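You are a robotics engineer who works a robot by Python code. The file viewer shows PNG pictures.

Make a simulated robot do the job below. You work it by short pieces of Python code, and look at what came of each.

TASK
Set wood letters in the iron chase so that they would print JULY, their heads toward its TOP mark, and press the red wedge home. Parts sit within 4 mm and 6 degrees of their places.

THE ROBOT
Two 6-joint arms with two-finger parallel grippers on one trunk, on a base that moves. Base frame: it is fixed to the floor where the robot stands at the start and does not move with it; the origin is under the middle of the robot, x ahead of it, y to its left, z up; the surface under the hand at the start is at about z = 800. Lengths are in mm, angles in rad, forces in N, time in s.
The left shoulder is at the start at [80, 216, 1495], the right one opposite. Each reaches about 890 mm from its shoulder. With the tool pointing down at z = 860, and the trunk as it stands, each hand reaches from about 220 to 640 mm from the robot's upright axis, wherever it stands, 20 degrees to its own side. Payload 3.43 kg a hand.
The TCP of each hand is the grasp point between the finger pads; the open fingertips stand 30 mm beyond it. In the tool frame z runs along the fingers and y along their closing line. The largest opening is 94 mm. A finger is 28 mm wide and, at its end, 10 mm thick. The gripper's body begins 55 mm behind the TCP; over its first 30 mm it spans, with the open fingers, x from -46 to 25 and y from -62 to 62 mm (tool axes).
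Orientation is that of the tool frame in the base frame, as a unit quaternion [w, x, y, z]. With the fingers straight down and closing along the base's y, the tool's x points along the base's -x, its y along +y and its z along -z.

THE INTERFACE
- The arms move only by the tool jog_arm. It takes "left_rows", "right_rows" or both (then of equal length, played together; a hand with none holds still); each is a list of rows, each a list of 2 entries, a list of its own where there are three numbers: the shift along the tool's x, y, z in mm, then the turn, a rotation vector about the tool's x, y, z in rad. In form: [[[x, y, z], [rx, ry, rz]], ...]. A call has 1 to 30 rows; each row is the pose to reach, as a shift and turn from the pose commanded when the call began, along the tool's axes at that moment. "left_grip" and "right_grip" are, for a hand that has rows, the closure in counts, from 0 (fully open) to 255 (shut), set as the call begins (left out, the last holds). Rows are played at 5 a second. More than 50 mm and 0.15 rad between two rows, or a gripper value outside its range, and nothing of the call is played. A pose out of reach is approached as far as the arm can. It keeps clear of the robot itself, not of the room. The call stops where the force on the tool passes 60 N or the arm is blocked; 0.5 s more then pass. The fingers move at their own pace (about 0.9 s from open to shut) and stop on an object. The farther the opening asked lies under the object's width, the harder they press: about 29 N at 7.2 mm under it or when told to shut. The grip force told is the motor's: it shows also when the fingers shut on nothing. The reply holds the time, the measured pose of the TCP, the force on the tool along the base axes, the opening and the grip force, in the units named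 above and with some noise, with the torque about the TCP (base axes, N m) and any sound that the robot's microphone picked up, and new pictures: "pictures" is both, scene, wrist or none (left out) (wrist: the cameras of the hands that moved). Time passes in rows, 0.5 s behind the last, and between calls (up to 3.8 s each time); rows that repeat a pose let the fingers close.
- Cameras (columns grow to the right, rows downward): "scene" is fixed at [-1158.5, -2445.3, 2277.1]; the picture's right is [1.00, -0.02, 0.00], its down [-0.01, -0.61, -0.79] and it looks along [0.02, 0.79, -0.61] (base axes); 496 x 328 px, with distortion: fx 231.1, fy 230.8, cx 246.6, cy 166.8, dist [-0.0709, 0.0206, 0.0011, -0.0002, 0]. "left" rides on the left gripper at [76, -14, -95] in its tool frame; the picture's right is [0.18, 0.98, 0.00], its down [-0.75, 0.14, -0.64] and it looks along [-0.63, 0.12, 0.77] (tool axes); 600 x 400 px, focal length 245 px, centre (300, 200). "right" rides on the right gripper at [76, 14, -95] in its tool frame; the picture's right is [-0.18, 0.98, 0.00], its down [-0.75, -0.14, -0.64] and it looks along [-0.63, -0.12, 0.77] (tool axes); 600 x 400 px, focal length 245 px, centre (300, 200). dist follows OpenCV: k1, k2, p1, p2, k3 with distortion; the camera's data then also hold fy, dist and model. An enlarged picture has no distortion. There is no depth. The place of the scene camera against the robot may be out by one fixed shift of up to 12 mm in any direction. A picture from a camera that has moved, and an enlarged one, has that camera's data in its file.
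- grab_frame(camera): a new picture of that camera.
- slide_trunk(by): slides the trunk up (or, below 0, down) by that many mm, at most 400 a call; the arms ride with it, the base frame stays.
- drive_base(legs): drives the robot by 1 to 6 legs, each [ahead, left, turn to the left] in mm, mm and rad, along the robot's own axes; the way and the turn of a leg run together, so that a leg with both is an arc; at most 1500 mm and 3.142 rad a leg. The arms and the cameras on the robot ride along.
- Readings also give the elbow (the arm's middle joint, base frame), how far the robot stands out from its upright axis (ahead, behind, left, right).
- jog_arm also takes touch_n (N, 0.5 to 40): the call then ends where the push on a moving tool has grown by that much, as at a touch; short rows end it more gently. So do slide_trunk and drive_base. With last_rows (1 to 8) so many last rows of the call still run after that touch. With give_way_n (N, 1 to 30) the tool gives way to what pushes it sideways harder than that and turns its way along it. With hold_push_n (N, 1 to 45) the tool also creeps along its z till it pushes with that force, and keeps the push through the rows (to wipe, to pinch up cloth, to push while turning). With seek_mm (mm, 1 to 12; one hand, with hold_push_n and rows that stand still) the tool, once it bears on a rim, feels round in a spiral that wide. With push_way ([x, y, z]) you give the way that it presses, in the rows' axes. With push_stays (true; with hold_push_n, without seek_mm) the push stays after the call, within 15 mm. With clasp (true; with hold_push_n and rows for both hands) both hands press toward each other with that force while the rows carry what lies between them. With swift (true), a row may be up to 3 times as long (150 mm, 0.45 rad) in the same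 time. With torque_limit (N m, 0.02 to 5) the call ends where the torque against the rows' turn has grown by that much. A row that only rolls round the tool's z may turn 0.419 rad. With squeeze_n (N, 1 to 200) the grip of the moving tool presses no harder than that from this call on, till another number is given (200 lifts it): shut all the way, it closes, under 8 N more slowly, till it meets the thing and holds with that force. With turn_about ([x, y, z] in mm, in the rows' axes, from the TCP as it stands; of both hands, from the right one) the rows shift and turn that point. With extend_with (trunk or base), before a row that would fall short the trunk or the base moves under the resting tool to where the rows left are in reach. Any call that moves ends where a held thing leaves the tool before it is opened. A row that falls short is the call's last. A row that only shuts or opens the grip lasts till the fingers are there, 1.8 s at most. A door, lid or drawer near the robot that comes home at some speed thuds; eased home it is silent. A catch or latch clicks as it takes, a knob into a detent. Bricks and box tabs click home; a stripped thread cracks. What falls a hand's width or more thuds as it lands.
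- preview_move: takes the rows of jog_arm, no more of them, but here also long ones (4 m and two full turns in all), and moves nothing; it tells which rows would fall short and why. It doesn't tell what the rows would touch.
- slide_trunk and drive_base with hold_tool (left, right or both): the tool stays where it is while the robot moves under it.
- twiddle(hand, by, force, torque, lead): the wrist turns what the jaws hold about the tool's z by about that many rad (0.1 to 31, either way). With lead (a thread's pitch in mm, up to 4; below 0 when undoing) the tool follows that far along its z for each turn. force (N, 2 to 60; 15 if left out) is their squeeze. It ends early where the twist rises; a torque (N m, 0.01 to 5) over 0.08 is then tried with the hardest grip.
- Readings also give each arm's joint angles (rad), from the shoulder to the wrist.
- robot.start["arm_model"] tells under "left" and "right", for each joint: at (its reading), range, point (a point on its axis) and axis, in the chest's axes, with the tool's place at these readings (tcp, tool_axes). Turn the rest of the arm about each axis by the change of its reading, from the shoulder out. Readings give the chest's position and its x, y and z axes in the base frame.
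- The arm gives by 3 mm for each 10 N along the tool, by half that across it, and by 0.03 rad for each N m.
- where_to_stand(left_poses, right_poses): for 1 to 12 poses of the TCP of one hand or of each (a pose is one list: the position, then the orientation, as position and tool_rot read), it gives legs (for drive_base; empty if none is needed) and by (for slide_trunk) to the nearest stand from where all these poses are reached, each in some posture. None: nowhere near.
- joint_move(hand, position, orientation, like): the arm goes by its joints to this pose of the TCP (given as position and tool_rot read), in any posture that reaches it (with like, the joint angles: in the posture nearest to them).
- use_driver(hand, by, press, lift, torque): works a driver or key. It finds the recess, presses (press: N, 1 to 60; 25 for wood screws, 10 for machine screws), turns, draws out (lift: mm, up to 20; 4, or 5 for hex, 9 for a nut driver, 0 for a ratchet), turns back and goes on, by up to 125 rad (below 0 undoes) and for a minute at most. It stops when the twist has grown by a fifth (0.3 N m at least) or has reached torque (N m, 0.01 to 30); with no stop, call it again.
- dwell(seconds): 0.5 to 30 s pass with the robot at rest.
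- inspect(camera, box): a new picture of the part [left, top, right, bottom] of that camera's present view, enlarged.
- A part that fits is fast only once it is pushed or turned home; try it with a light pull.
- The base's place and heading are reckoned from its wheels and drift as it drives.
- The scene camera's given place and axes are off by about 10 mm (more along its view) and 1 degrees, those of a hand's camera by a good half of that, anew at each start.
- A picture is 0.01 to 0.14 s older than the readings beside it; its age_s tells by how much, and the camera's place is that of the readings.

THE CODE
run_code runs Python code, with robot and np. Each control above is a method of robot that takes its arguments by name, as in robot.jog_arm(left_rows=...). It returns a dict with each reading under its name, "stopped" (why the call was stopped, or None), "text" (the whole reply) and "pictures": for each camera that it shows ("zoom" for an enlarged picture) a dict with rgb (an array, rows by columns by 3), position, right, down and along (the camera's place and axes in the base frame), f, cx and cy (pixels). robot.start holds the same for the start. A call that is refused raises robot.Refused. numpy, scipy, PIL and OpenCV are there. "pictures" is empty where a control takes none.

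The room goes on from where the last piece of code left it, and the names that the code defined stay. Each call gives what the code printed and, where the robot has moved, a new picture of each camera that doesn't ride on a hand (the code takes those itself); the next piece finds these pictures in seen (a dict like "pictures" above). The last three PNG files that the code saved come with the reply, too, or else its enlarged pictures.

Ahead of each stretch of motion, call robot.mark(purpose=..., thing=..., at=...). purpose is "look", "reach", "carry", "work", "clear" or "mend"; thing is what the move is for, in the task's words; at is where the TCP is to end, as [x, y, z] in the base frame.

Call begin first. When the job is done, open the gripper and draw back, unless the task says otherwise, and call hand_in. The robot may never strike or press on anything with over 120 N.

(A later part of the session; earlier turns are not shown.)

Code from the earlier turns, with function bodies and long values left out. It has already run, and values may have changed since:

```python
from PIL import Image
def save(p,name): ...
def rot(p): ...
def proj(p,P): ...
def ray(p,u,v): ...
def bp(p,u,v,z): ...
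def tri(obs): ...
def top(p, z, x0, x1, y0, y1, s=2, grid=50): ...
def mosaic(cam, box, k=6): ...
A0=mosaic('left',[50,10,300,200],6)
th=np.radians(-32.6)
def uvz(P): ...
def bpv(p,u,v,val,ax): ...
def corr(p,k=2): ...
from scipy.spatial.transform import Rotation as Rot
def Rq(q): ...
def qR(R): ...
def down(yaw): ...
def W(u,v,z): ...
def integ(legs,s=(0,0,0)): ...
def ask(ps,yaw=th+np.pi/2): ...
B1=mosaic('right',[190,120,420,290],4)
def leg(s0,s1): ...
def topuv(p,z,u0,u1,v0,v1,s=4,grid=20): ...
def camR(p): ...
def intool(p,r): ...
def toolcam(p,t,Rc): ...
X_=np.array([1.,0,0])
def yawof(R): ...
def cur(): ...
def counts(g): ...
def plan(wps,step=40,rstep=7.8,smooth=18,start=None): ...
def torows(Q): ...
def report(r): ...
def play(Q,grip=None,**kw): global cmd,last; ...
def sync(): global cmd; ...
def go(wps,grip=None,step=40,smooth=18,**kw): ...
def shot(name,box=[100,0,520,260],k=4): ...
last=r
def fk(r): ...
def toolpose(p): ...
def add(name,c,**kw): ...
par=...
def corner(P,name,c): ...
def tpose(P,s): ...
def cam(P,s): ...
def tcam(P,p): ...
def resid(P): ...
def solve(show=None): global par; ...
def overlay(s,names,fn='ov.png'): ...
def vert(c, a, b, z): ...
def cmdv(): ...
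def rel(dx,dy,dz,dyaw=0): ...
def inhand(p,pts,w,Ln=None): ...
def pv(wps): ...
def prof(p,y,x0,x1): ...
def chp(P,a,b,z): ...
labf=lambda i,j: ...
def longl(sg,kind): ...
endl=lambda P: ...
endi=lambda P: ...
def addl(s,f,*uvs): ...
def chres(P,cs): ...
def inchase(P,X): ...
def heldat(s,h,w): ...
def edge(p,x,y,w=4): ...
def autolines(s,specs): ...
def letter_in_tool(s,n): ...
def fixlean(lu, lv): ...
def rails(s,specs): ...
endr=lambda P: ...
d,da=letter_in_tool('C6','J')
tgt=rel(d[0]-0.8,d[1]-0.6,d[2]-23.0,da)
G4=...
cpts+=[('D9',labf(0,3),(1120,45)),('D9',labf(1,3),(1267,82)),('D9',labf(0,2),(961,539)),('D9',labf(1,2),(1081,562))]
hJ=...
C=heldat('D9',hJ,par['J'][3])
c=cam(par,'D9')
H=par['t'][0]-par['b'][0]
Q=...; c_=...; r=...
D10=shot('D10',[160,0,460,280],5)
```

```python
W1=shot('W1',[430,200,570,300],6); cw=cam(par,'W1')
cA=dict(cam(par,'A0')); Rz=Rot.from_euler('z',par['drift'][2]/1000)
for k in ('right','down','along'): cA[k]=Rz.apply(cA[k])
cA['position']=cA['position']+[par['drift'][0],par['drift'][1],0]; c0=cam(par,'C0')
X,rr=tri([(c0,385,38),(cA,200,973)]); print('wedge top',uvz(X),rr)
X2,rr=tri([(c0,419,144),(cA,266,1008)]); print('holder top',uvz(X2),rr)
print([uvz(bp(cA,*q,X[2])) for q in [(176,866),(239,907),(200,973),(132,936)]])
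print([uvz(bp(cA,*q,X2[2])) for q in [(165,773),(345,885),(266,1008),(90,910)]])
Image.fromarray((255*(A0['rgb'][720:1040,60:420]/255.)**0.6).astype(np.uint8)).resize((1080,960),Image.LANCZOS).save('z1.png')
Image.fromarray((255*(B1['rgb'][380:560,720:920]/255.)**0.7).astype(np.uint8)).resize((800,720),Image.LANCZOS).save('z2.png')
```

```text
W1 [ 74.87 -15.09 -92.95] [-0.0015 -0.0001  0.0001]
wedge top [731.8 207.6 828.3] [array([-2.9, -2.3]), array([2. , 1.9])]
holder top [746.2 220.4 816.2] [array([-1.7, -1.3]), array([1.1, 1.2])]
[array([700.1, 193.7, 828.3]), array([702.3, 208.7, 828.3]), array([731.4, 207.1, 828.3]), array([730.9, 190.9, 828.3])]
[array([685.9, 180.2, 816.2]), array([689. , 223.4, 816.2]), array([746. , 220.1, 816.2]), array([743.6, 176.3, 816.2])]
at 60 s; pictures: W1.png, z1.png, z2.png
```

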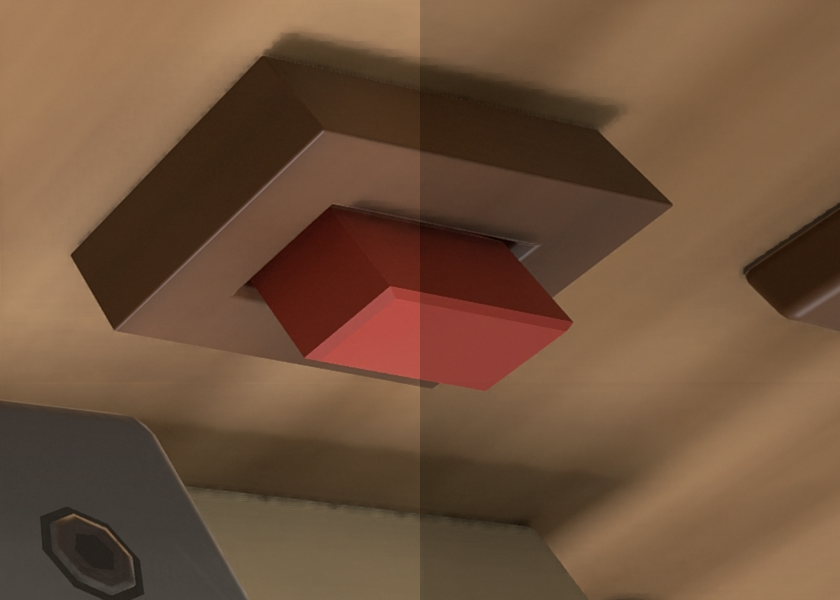

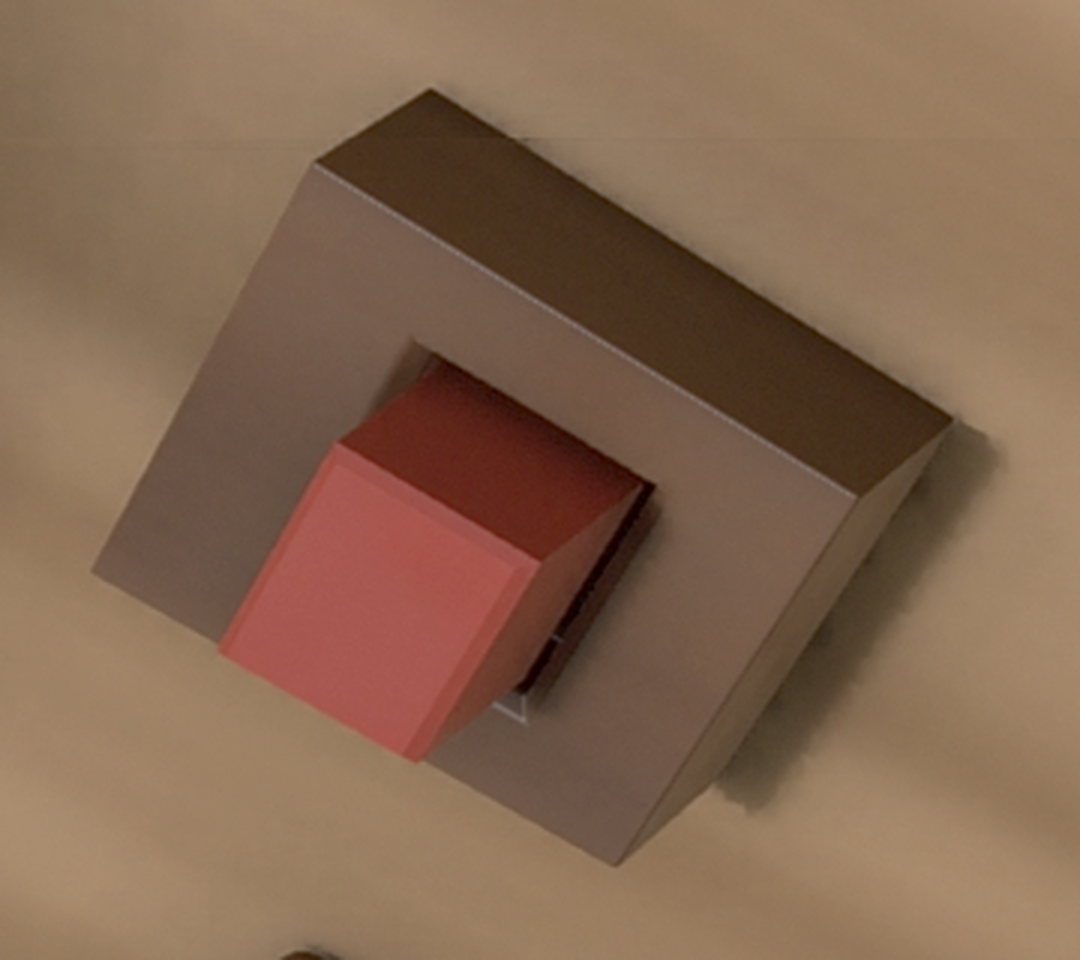

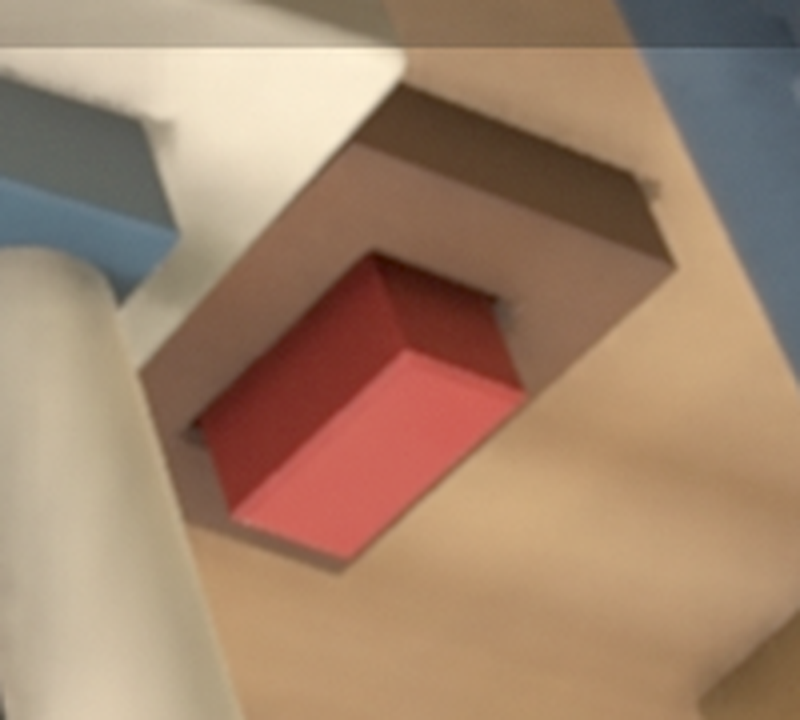

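```python
for a,b in [((172.3,867),(304,358)),((240,907.3),(391,286)),((200,974),(574,322)),((133,937),(486,391))]:
    X,rr=tri([(cA,*a),(cw,*b)]); print(uvz(X),rr)
print('box foot',uvz(bp(cw,530,524,802)))
T,Rt=toolpose(D10); cmd=[(T+np.array(last['left_position']))/2,down(th+np.radians(-89.7))]
robot.mark(purpose='clear',thing='wood letter J',at=list(W(531,251,880)))
play([cmdv()+[0,0,-0.5,0]],grip=counts(56))
if last['left_finger_gap']>54:
    c_=cmdv(); Q=plan([(c_[0],c_[1],882,-90),(620,220,888,-92),(716,196,873,-93.5)])
    t=robot.preview_move(left_rows=torows(Q))['text']; print(len(Q),t)
    if 'every' in t:
        robot.mark(purpose='reach',thing='red wedge',at=list(W(716,194,850)))
        play(Q); C7=shot('C7',[200,40,440,260],5)
```

```text
[701.5 192.5 826.9] [array([ 0.7, -3. ]), array([6.8, 2.2])]
[703.2 208.2 826.5] [array([ 0.5, -2.8]), array([7. , 1.8])]
[733.  206.4 826.5] [array([ 0.1, -2.5]), array([6.5, 1.2])]
[732.2 190.5 826.7] [array([ 0.2, -2. ]), array([4.8, 1.1])]
box foot [812.5 128.  802. ]
t 60.7 stop None at [533.5 251.1 852.8 -89.8] lean [-2.7 -0.8] F [ 0.   0.1 -0.4] gap 55.6 grip 0.0 chest 1385.0 q [-0.284, -0.515, 0.0, 2.222, 0.0, -1.71, -1.25] []
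7 every row is in reach
t 62.6 stop None at [717.4 194.2 874.  -93.6] lean [-1.7  1. ] F [0.  0.1 0.7] gap 55.6 grip 0.1 chest 1385.0 q [-0.278, 0.037, 0.0, 1.824, 0.0, -1.864, -1.326] []
C7 [ 76.49 -14.75 -93.5 ] [-0.0009 -0.0001 -0.0002]
at 63 s; pictures: scene, C7.png
```

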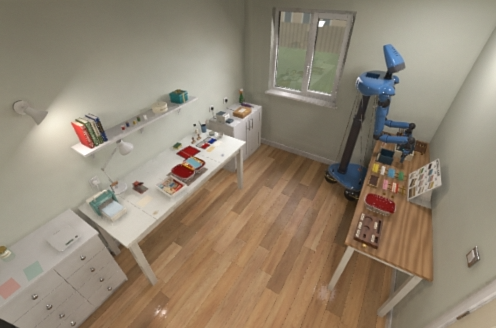

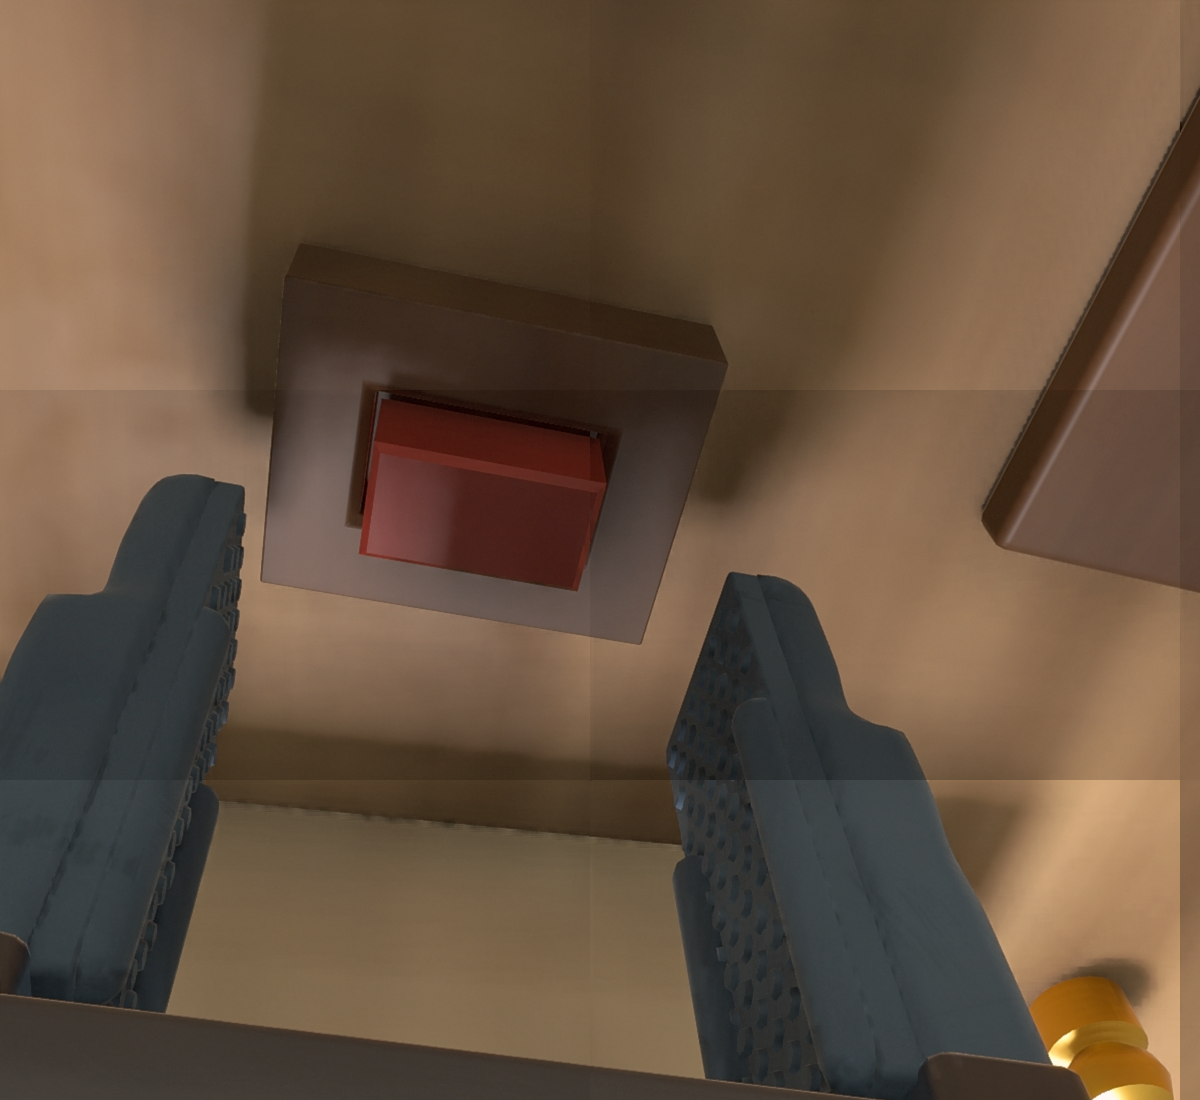

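```python
c7=cam(par,'C7'); T,Rt=tpose(par,'C7'); Xs=[]
for a,b,c in [((172.3,867),(304,358),(359,553)),((240,907.3),(391,286),(373,441)),((200,974),(574,322),(608,483)),((133,937),(486,391),(578,591))]:
    X,rr=tri([(cA,*a),(cw,*b),(c7,*c)]); X2,_=tri([(cw,*b),(c7,*c)]); print(uvz(X),uvz(X2),rr); Xs.append(X2)
zw=np.mean(Xs,0)[2]
Pw=np.array([Rt.inv().apply(bp(c7,*c,zw)-T) for c in [(359,553),(373,441),(608,483),(578,591)]]); print(Pw.round(2),Pw.mean(0))
for b,c in [((114,330),(261,581)),((324,129),(285,277)),((673,204),(728,363)),((262,56),(301,243))]:
    X,rr=tri([(cw,*b),(c7,*c)]); print('holder',uvz(X),Rt.inv().apply(X-T).round(1),rr)
print(uvz(T))
```

```text
[701.4 192.9 826.8] [701.2 192.8 826. ] [array([ 3.2, -2.4]), array([ 8. , -0.6]), array([-1.1,  6.7])]
[702.4 209.  827. ] [702.2 208.9 826.3] [array([ 3.4, -2.1]), array([7.9, 0.4]), array([-0.6,  6.5])]
[732.7 206.9 826.6] [732.6 206.8 826. ] [array([ 2.5, -1.9]), array([ 8. , -1.1]), array([-1.4,  6.6])]
[731.6 191.2 827. ] [731.4 191.2 826.5] [array([ 2.9, -1.5]), array([ 5.5, -0.5]), array([-0.6,  5.7])]
[[ -1.68 -15.38  47.6 ]
 [ 14.24 -15.51  47.61]
 [ 14.33  14.98  47.56]
 [ -1.8   14.81  47.56]] [ 6.27231817 -0.27612213 47.58460432]
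holder [686.5 179.7 813.6] [-16.5 -29.5  60.2] [array([ 2. , -3.6]), array([-1.6,  3.9])]
holder [689.3 223.6 813.8] [ 27.5 -29.5  60.1] [array([ 2.9, -3.5]), array([-1.6,  4.5])]
holder [747.2 219.9 813.6] [27.5 28.6 60.1] [array([ 4.2, -3.8]), array([-2.6,  5.1])]
holder [689.4 223.6 798.9] [ 27.4 -29.3  74.9] [array([ 3.8, -4.5]), array([-2.1,  5.7])]
[717.  194.3 873.8]
at 63 s; pictures: none, as the robot has not moved
```

```python
tgt=rel(-0.5,-0.3,25.4,0)
r=play([tgt+[0,0,z,0] for z in (20,13,7,2.5,0)],grip=counts(40),touch_n=8)
if r['stopped'] is None:
    play([cmdv()],grip=255)
    G5=shot('G5',[200,80,440,260],5); print(uvz(toolpose(G5)[0]))
    if 27<last['left_finger_gap']<32:
        robot.mark(purpose='carry',thing='red wedge',at=list(W(531.5,221,858)))
        c_=cmdv(); Q1=np.array([c_+[0,0,z,0] for z in (4,11,21)])
        Q=np.vstack([Q1,plan([(c_[0]-8,c_[1]+2,888,c_[3]),(600,216,892,-91),(531.5,222,882,-89.8)],start=Q1[-1])])
        t=robot.preview_move(left_rows=torows(Q))['text']; print(len(Q),t)
        if 'every' in t:
            play(Q); D11=shot('D11',[200,60,440,250],6)
```

```text
t 64.1 stop None at [716.  195.2 847.8 -93.6] lean [-1.7  1. ] F [ 0.4 -0.5  0. ] gap 39.8 grip 0.1 chest 1385.0 q [-0.274, 0.026, 0.0, 1.756, 0.0, -1.784, -1.33] []
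t 64.8 stop None at [716.7 193.5 848.7 -93.6] lean [-1.7  1. ] F [-0.8 -0.9 -0.2] gap 29.0 grip 29.0 chest 1385.0 q [-0.278, 0.024, 0.0, 1.756, 0.0, -1.782, -1.326] ['left_mean force: [-0.06, -0.11, 0.13]', 'right_mean force: [0.26, 0.25, 0.22]']
G5 [ 77.06 -15.66 -92.6 ] [ 0.0008  0.0004 -0.0006]
[715.4 194.4 847.4]
9 every row is in reach
t 67.1 stop None at [530.3 221.7 880.2 -89.9] lean [1.  1.8] F [0.4 0.3 0.6] gap 29.0 grip 28.9 chest 1385.0 q [-0.447, -0.483, 0.0, 2.295, -0.002, -1.812, -1.094] []
D11 [ 76.45 -13.43 -94.08] [-0.0001 -0.0002  0.0014]
at 67 s; pictures: scene, G5.png, D11.png
```

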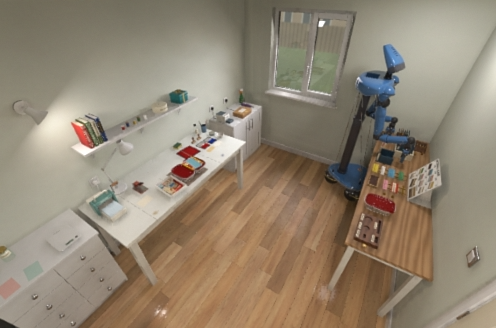

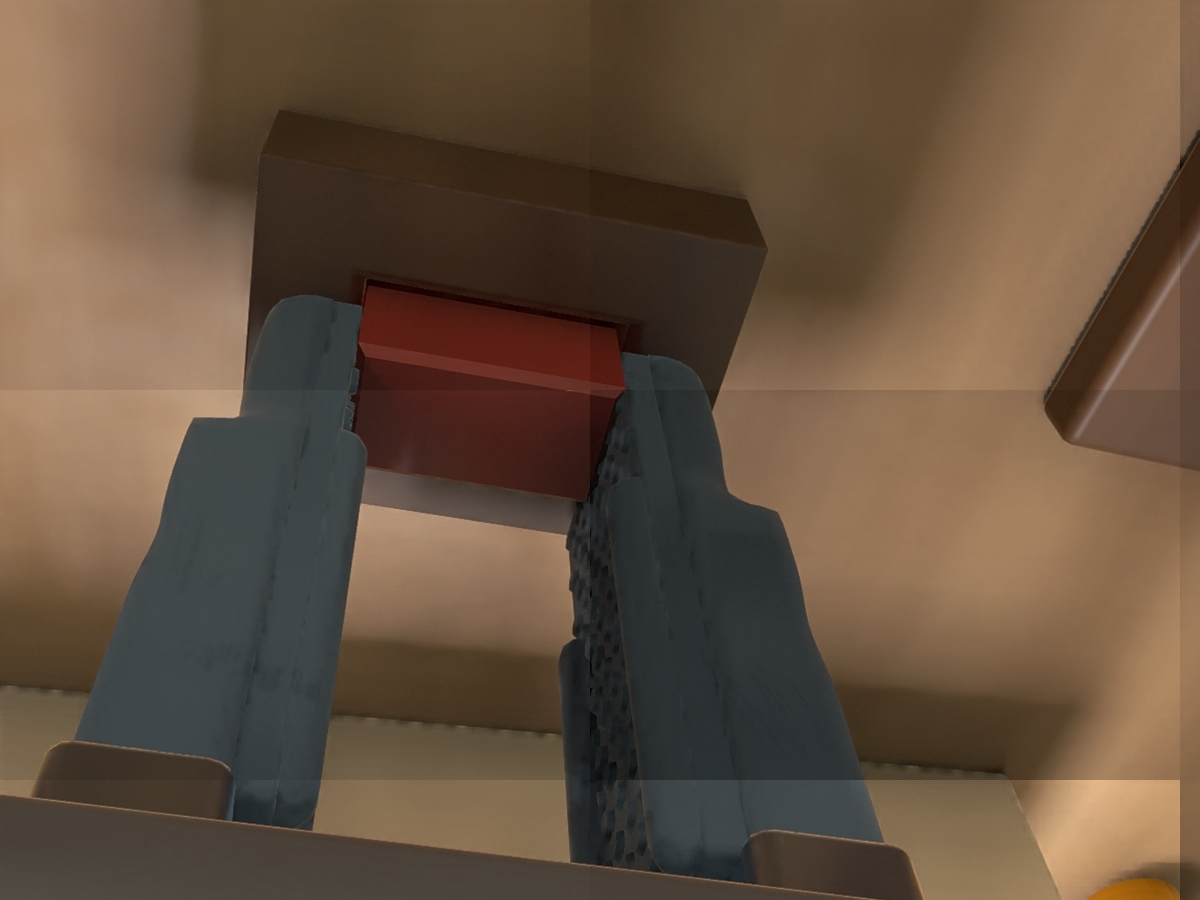

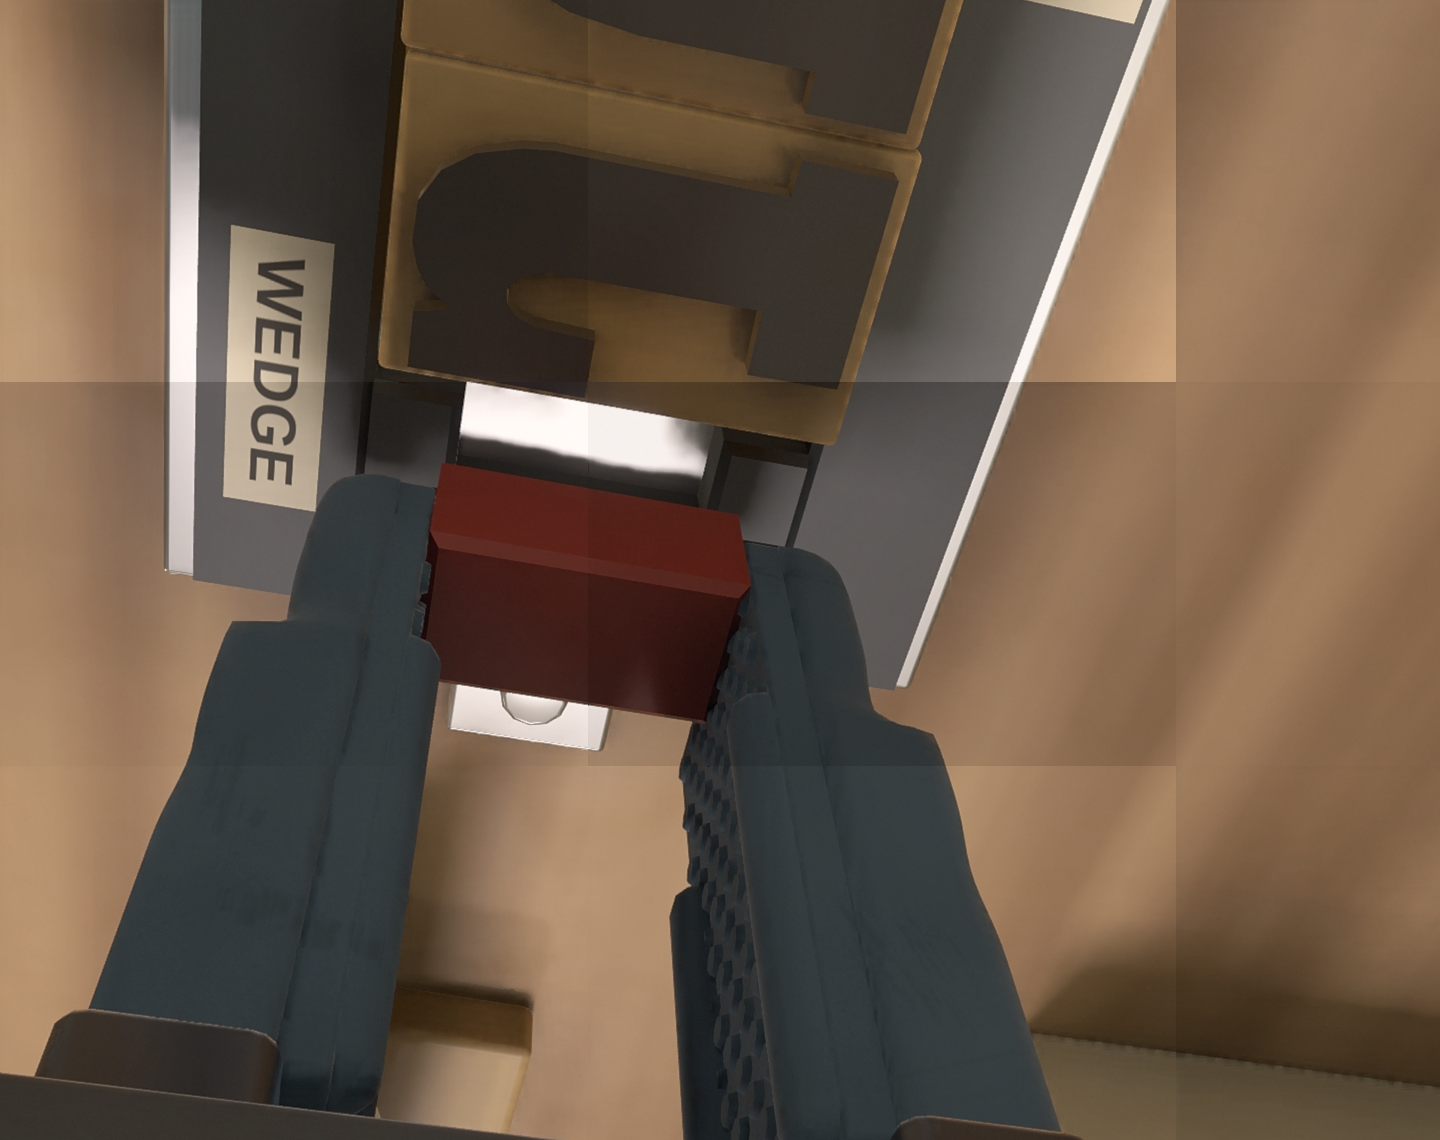

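```python
par['pD11']=np.zeros(6)
cpts+=[('D11',labf(1,2),(1134,24)),('D11',lambda P:(P['wo'][0]/2,-P['lo'][0]/2,P['zt'][0]),(895,690)),('D11',lambda P:(-P['wo'][0]/2,-P['lo'][0]/2,P['zt'][0]),(193,580))]
rails('D11',[(longl(1,'top'),[(812,490)]),(longl(-1,'top'),[(394,30),(360,420)]),(longl(1,'out'),[(1140,40),(915,640)]),(longl(-1,'out'),[(202,10),(194,540)])])
solve(['ch','wi','li','lo','zt','zb','pD11'])
ct=tcam(par,D11); c=cam(par,'D11'); T,Rt=tpose(par,'D11')
for z in (21,22,23): print(z,[bp(ct,*q,z).round(2) for q in [(429,531),(751,586),(705,721)]])
Pw=[bp(ct,*q,21.7) for q in [(429,531),(751,586),(705,721)]]
print('face foot',[bpv(ct,*q,Pw[0][0],X_).round(1) for q in [(442,463),(739,515)]])
for p in Pw: print(inchase(par,T+Rt.apply(p+[0,0,20])).round(2))
print('J',[inchase(par,bp(c,*q,par['zb'][0]+H)).round(1) for q in [(377,367),(834,446)]],'guides',[inchase(par,bp(c,*q,par['zt'][0])).round(1) for q in [(454,394),(444,455),(733,456),(718,505)]])
print(uvz(T),cmdv())
zs=robot.inspect(camera='scene',box=[368,120,408,150])['pictures']['zoom']; Image.fromarray(zs['rgb']).resize((992,656),Image.LANCZOS).save('z3.png')
```

```text
[[810.4, 490.5]] [[394.9, 30.5], [359.9, 420.5]] [[1137.0, 40.5], [912.8, 640.5]] [[201.4, 10.5], [193.4, 540.5]] 
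rms 0.9661502833940169 10.371196493672308
ch [5.3163e+02 3.0598e+02 2.8000e-01] [0.19 0.21 0.09]
wi [51.8] [0.22]
li [172.55] [0.78]
lo [208.92] [0.65]
zt [819.05] [0.54]
zb [808.85] [0.68]
pD11 [-0.79 -0.05  1.03  0.05  0.05 -0.37] [0.26 0.24 0.25 0.97 0.97 0.82]
21 [array([ 13.96, -15.21,  21.  ]), array([13.96, 15.06, 21.  ]), array([-1.75, 14.43, 21.  ])]
22 [array([ 13.42, -15.24,  22.  ]), array([13.43, 15.28, 22.  ]), array([-2.41, 14.65, 22.  ])]
23 [array([ 12.89, -15.26,  23.  ]), array([12.9 , 15.51, 23.  ]), array([-3.07, 14.87, 23.  ])]
face foot [array([ 13.6, -15.1,  36.1]), array([13.6, 15.2, 36.2])]
[-16.56 -70.83  30.95]
[ 13.88 -71.01  31.02]
[ 13.15 -86.81  30.99]
J [array([-24.9, -69.4,  19.3]), array([ 25.7, -69.1,  19.3])] guides [array([-16.6, -74.7,  10.2]), array([-16.9, -82.3,  10.2]), array([ 16.7, -76.3,  10.2]), array([ 16.4, -82.7,  10.2])]
[530.5 221.4 881.5] [531.5 222.  882.  -89.8]
at 67 s; pictures: z3.png
```

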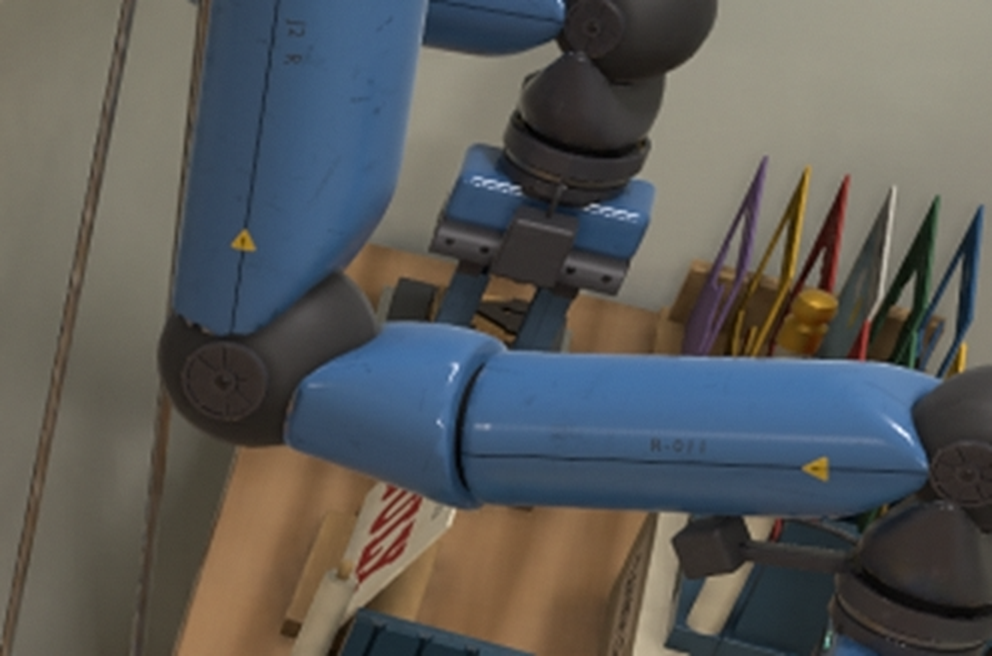

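```python
c_=cmdv(); Q=[c_+[1.0,1.0,-d,0.25] for d in (2,6,10,14,17,20,23,25.5,27.5,29)]
r=play(Q,touch_n=10)
D12=shot('D12',[200,60,440,250],6); print(uvz(toolpose(D12)[0]),r['left_wrist_torque']); print(r['text'][-400:])
```

```text
t 69.5 stop None at [532.6 221.7 852.7 -89.5] lean [-1.8  1. ] F [-2.4 -2.1  0.1] gap 29.0 grip 28.5 chest 1384.0 q [-0.433, -0.482, 0.0, 2.204, 0.0, -1.726, -1.1] []
D12 [ 77.78 -13.13 -93.6 ] [ 0.0007 -0.0008 -0.0033]
[533.7 223.2 852.4] [0.03, 0.09, 0.01]
81, 0.073, 0.0, 1.894, 0.0, -1.967, -0.279]
right_elbow: [272.9, -345.6, 1025.5]
left joints allow a turn about the tool's z of: [1.92, -4.014]
trunk travel left (down, up): [-716.0, 124.0]
robot x, y, heading: [283.6, -76.3, -0.601]
stands out: [484.0, 392.0, 362.0, 380.0]
chest position: [285.5, -74.7, 1384.0]
chest axes: [[0.8264, -0.5631, 0.0002], [0.5631, 0.8264, 0.0001], [-0.0003, 0.0, 1.0]]
at 69 s; pictures: scene, D12.png
```

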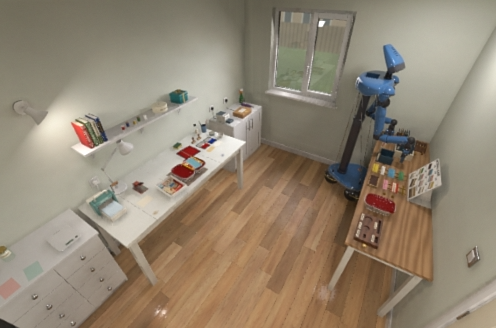

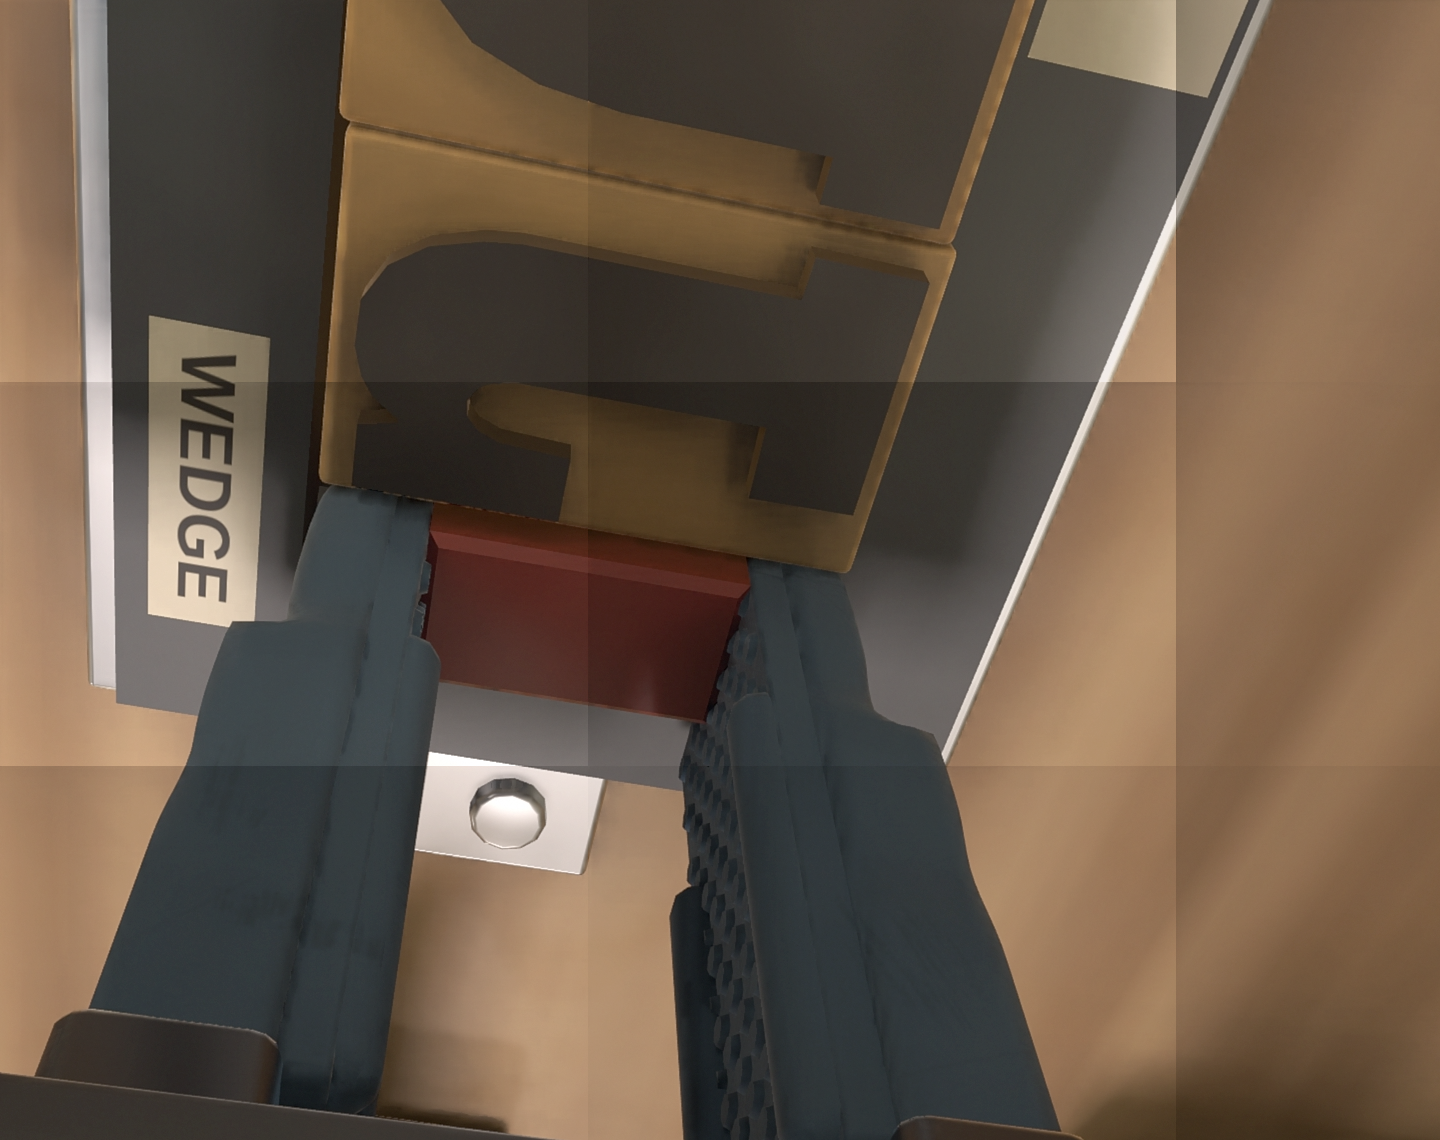

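```python
robot.mark(purpose='work',thing='red wedge',at=list(W(532,222.7,849)))
c_=cmdv(); Q=[c_+[-0.6,-0.2,-d,0] for d in (1,2,3,4,5,6,7,8,9,10)]
r=play(Q,touch_n=28)
D13=shot('D13',[200,60,440,250],6); print(uvz(toolpose(D13)[0]),r['left_wrist_torque']); print(r['text'][-300:]); print([k for k in r if k not in robot.start])
```

```text
t 71.6 stop None at [531.1 221.8 849.4 -89.5] lean [-0.8  2.7] F [-4.3  0.1 17.7] gap 29.0 grip 28.9 chest 1384.3 q [-0.44, -0.482, 0.0, 2.194, -0.002, -1.714, -1.093] ['heard: snap']
D13 [ 76.   -14.07 -94.28] [-0.0004 -0.     -0.0018]
[531.4 221.4 849.9] [0.13, 0.09, 0.02]
the tool's z of: [1.92, -4.014]
trunk travel left (down, up): [-716.0, 124.0]
robot x, y, heading: [283.5, -76.3, -0.601]
stands out: [483.0, 392.0, 362.0, 381.0]
chest position: [285.4, -74.9, 1384.3]
chest axes: [[0.8264, -0.563, 0.001], [0.563, 0.8264, 0.0004], [-0.0011, 0.0002, 1.0]]
heard: snap
["left joints allow a turn about the tool's z of", 'heard']
at 72 s; pictures: scene, D13.png
```

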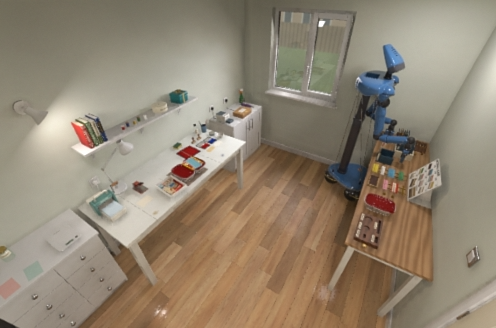

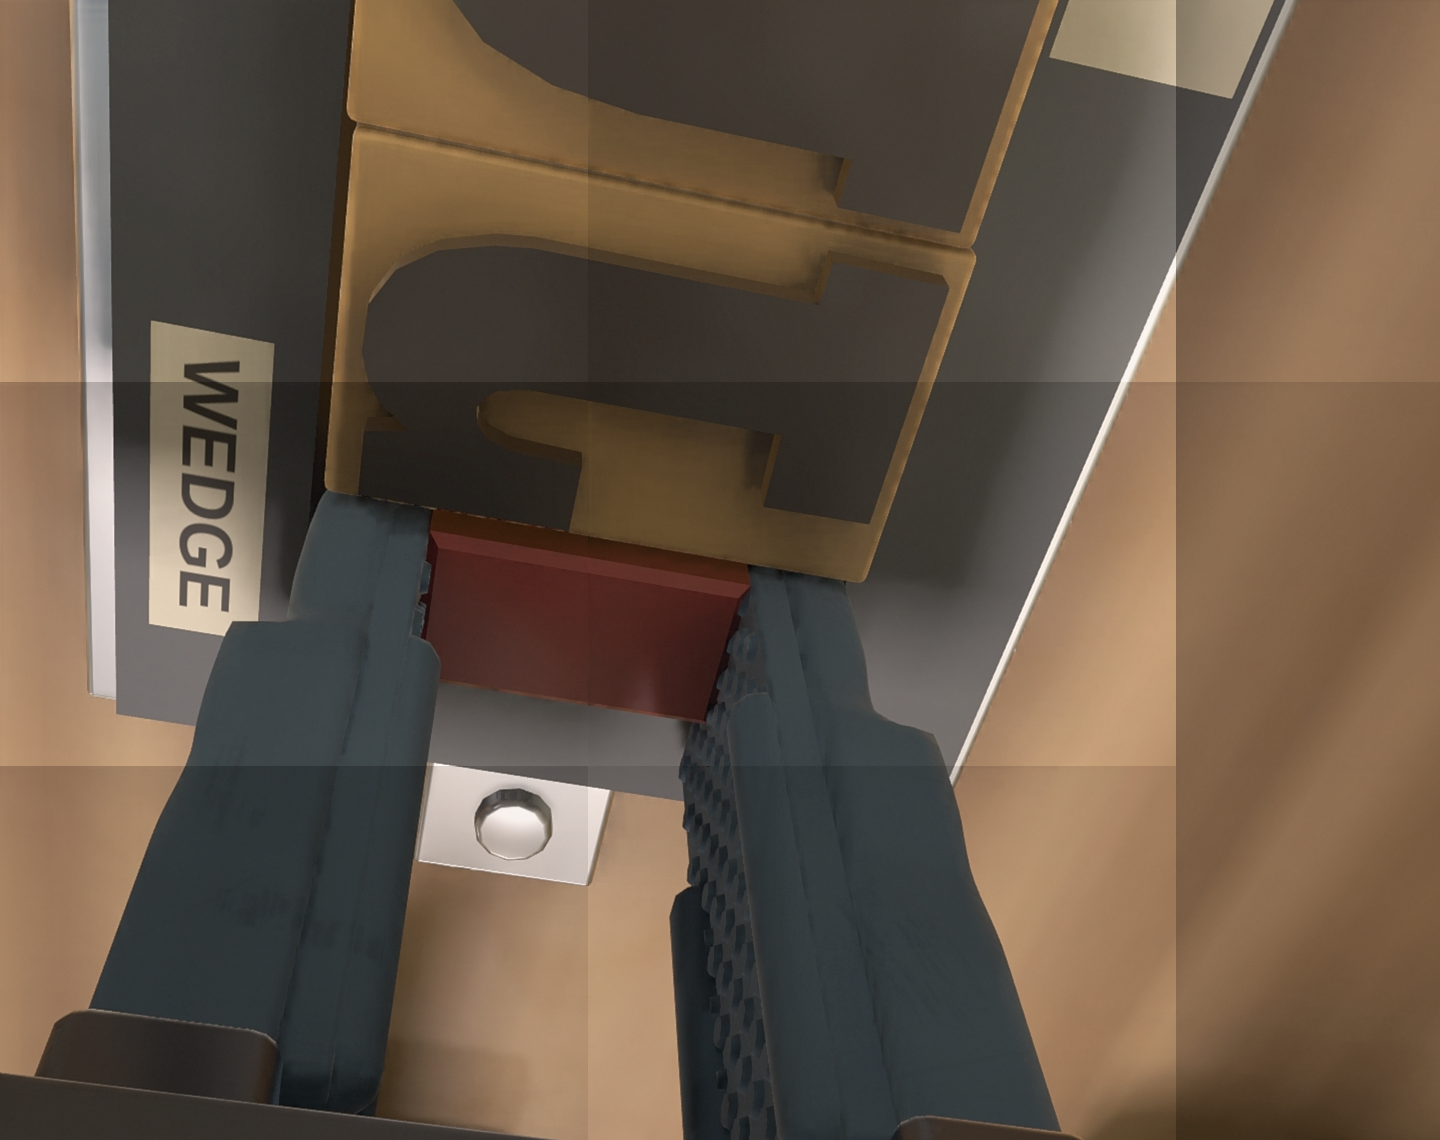

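```python
c_=cmdv(); print(c_)
Q=[[c_[0]-0.3,c_[1]-0.5,z,c_[3]] for z in (847,850,852.3,852.3)]
r=play(np.array(Q))
D14=shot('D14',[200,60,440,250],6); print(uvz(toolpose(D14)[0]))
```

```text
[531.9  222.8  843.   -89.55]
t 72.8 stop None at [531.7 222.1 851.9 -89.5] lean [-0.8  2.7] F [ 0.3 -1.1 -0.3] gap 29.0 grip 29.0 chest 1383.2 q [-0.438, -0.485, 0.0, 2.206, -0.002, -1.721, -1.094] ['heard: pop']
D14 [ 75.7  -13.41 -93.38] [-0.0015  0.0008 -0.0004]
[532.8 221.4 851.6]
at 73 s; pictures: scene, D14.png
```

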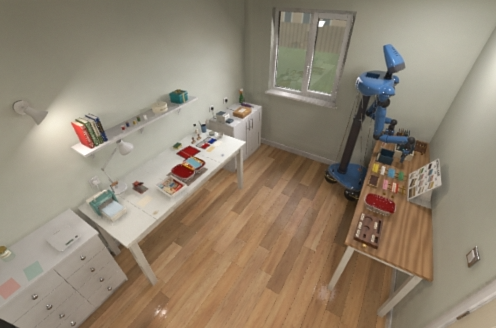

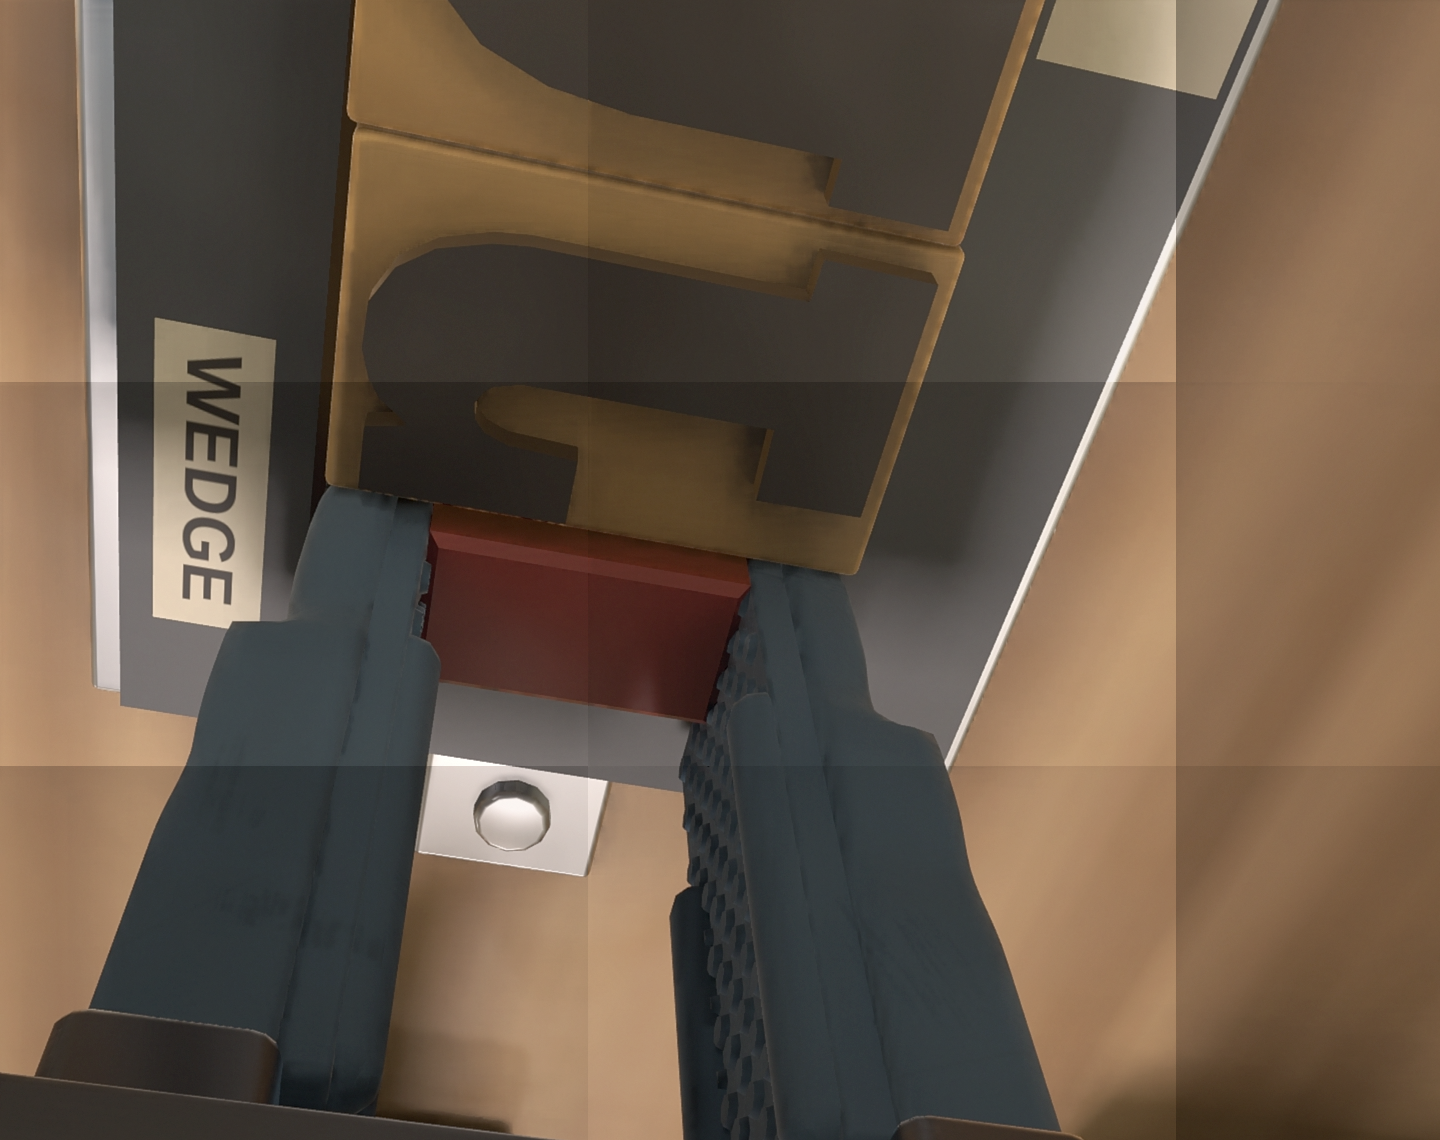

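```python
robot.mark(purpose='work',thing='red wedge',at=list(W(531.4,222.2,849.5)))
c_=cmdv(); Q=np.array([[531.4,222.2,z,c_[3]] for z in (856,860.5,863,860,856,853,851,849,847,845,843,841.5,840,838.5,838.5)])
r=play(Q,touch_n=38)
D15=shot('D15',[200,60,440,250],6); print(uvz(toolpose(D15)[0]),uvz(fk(r)[0]),r['left_wrist_torque'])
```

```text
t 76.0 stop None at [531.5 221.2 848.  -89.5] lean [-0.8  2.7] F [-4.5  2.8 26.7] gap 29.0 grip 28.5 chest 1384.1 q [-0.438, -0.48, 0.0, 2.187, -0.002, -1.71, -1.094] ['heard: snap']
D15 [ 75.75 -14.27 -93.18] [-0.0008  0.0008  0.0003]
[531.7 220.6 847.4] [532.3 221.5 847.8] [0.12, 0.18, 0.03]
at 76 s; pictures: scene, D15.png
```

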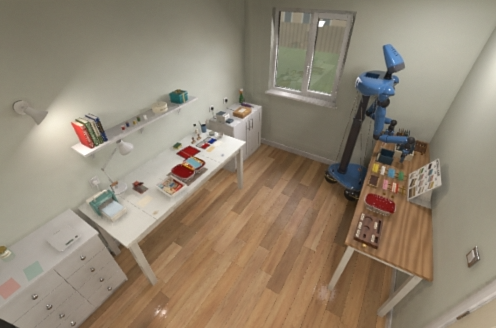

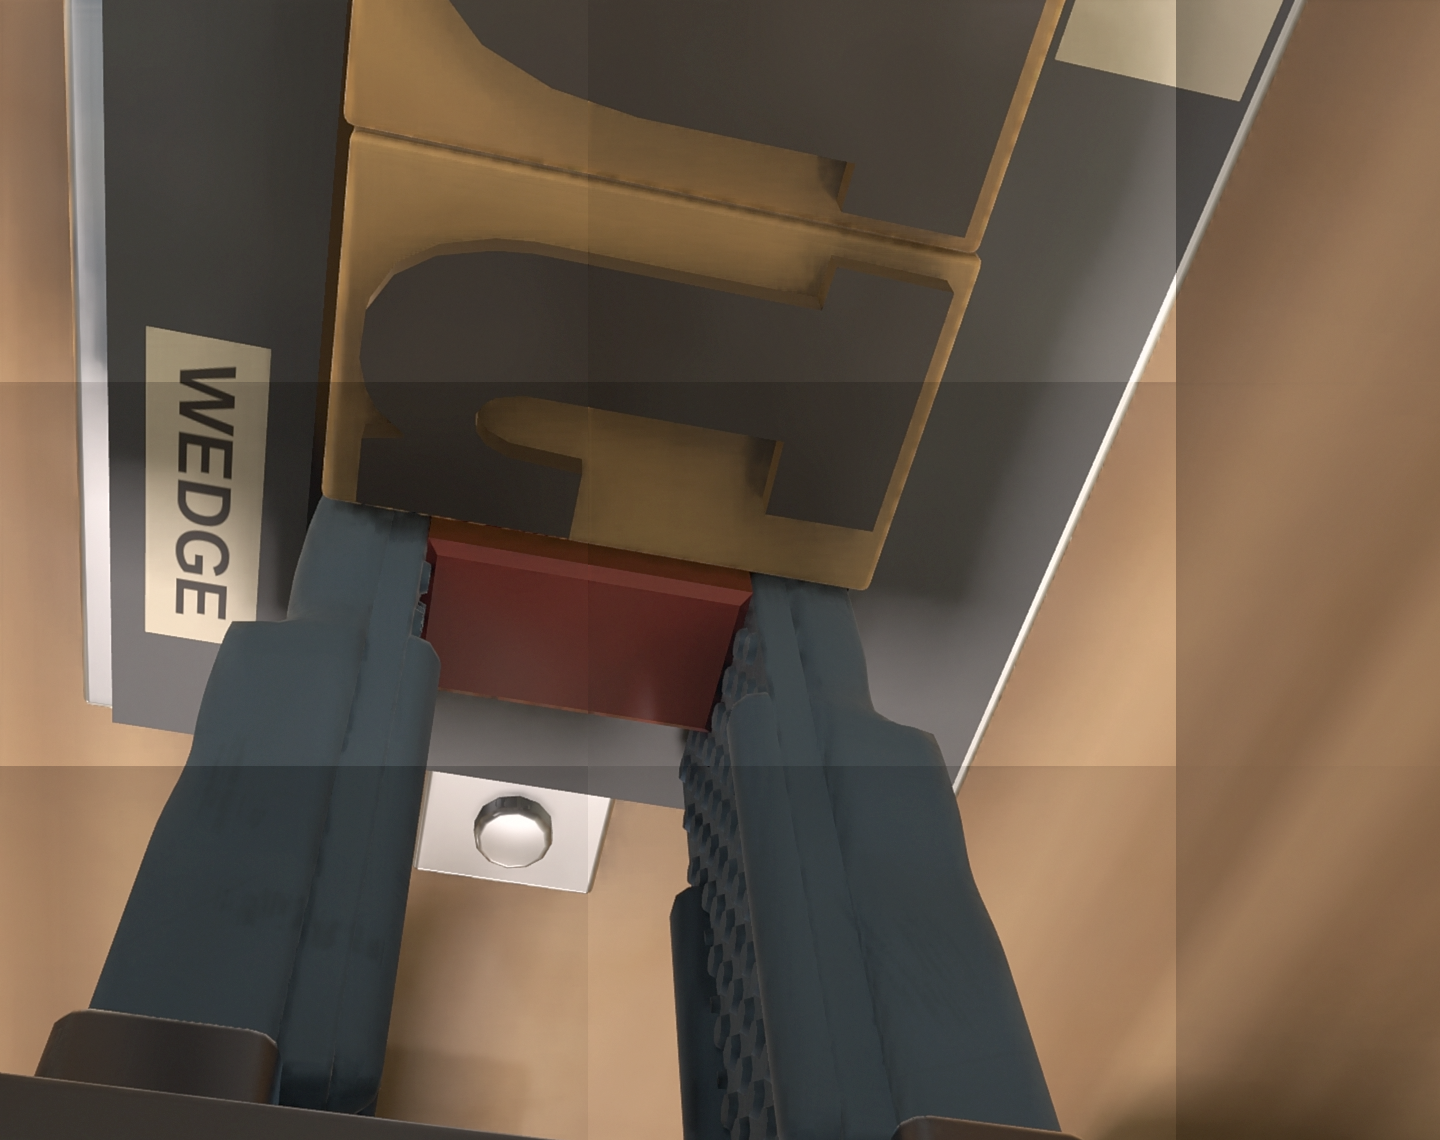

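```python
c_=cmdv(); Q=np.array([[531.0,222.2,z,c_[3]] for z in (842,845,847,848.0,848.0,848.0)])
r=play(Q); print([ (k,r[k]) for k in r if 'mean' in k or k=='heard'])
```

```text
t 77.3 stop None at [531.4 221.3 848.1 -89.5] lean [1.  1.8] F [ 1.  -2.2 -0.4] gap 29.0 grip 28.7 chest 1385.3 q [-0.443, -0.487, 0.0, 2.194, -0.002, -1.705, -1.091] ['left_mean force: [-0.91, -2.97, -0.23]', 'right_mean force: [0.22, -0.33, -0.06]']
[('left_mean force', [-0.91, -2.97, -0.23]), ('right_mean force', [0.22, -0.33, -0.06])]
at 77 s; pictures: scene
```

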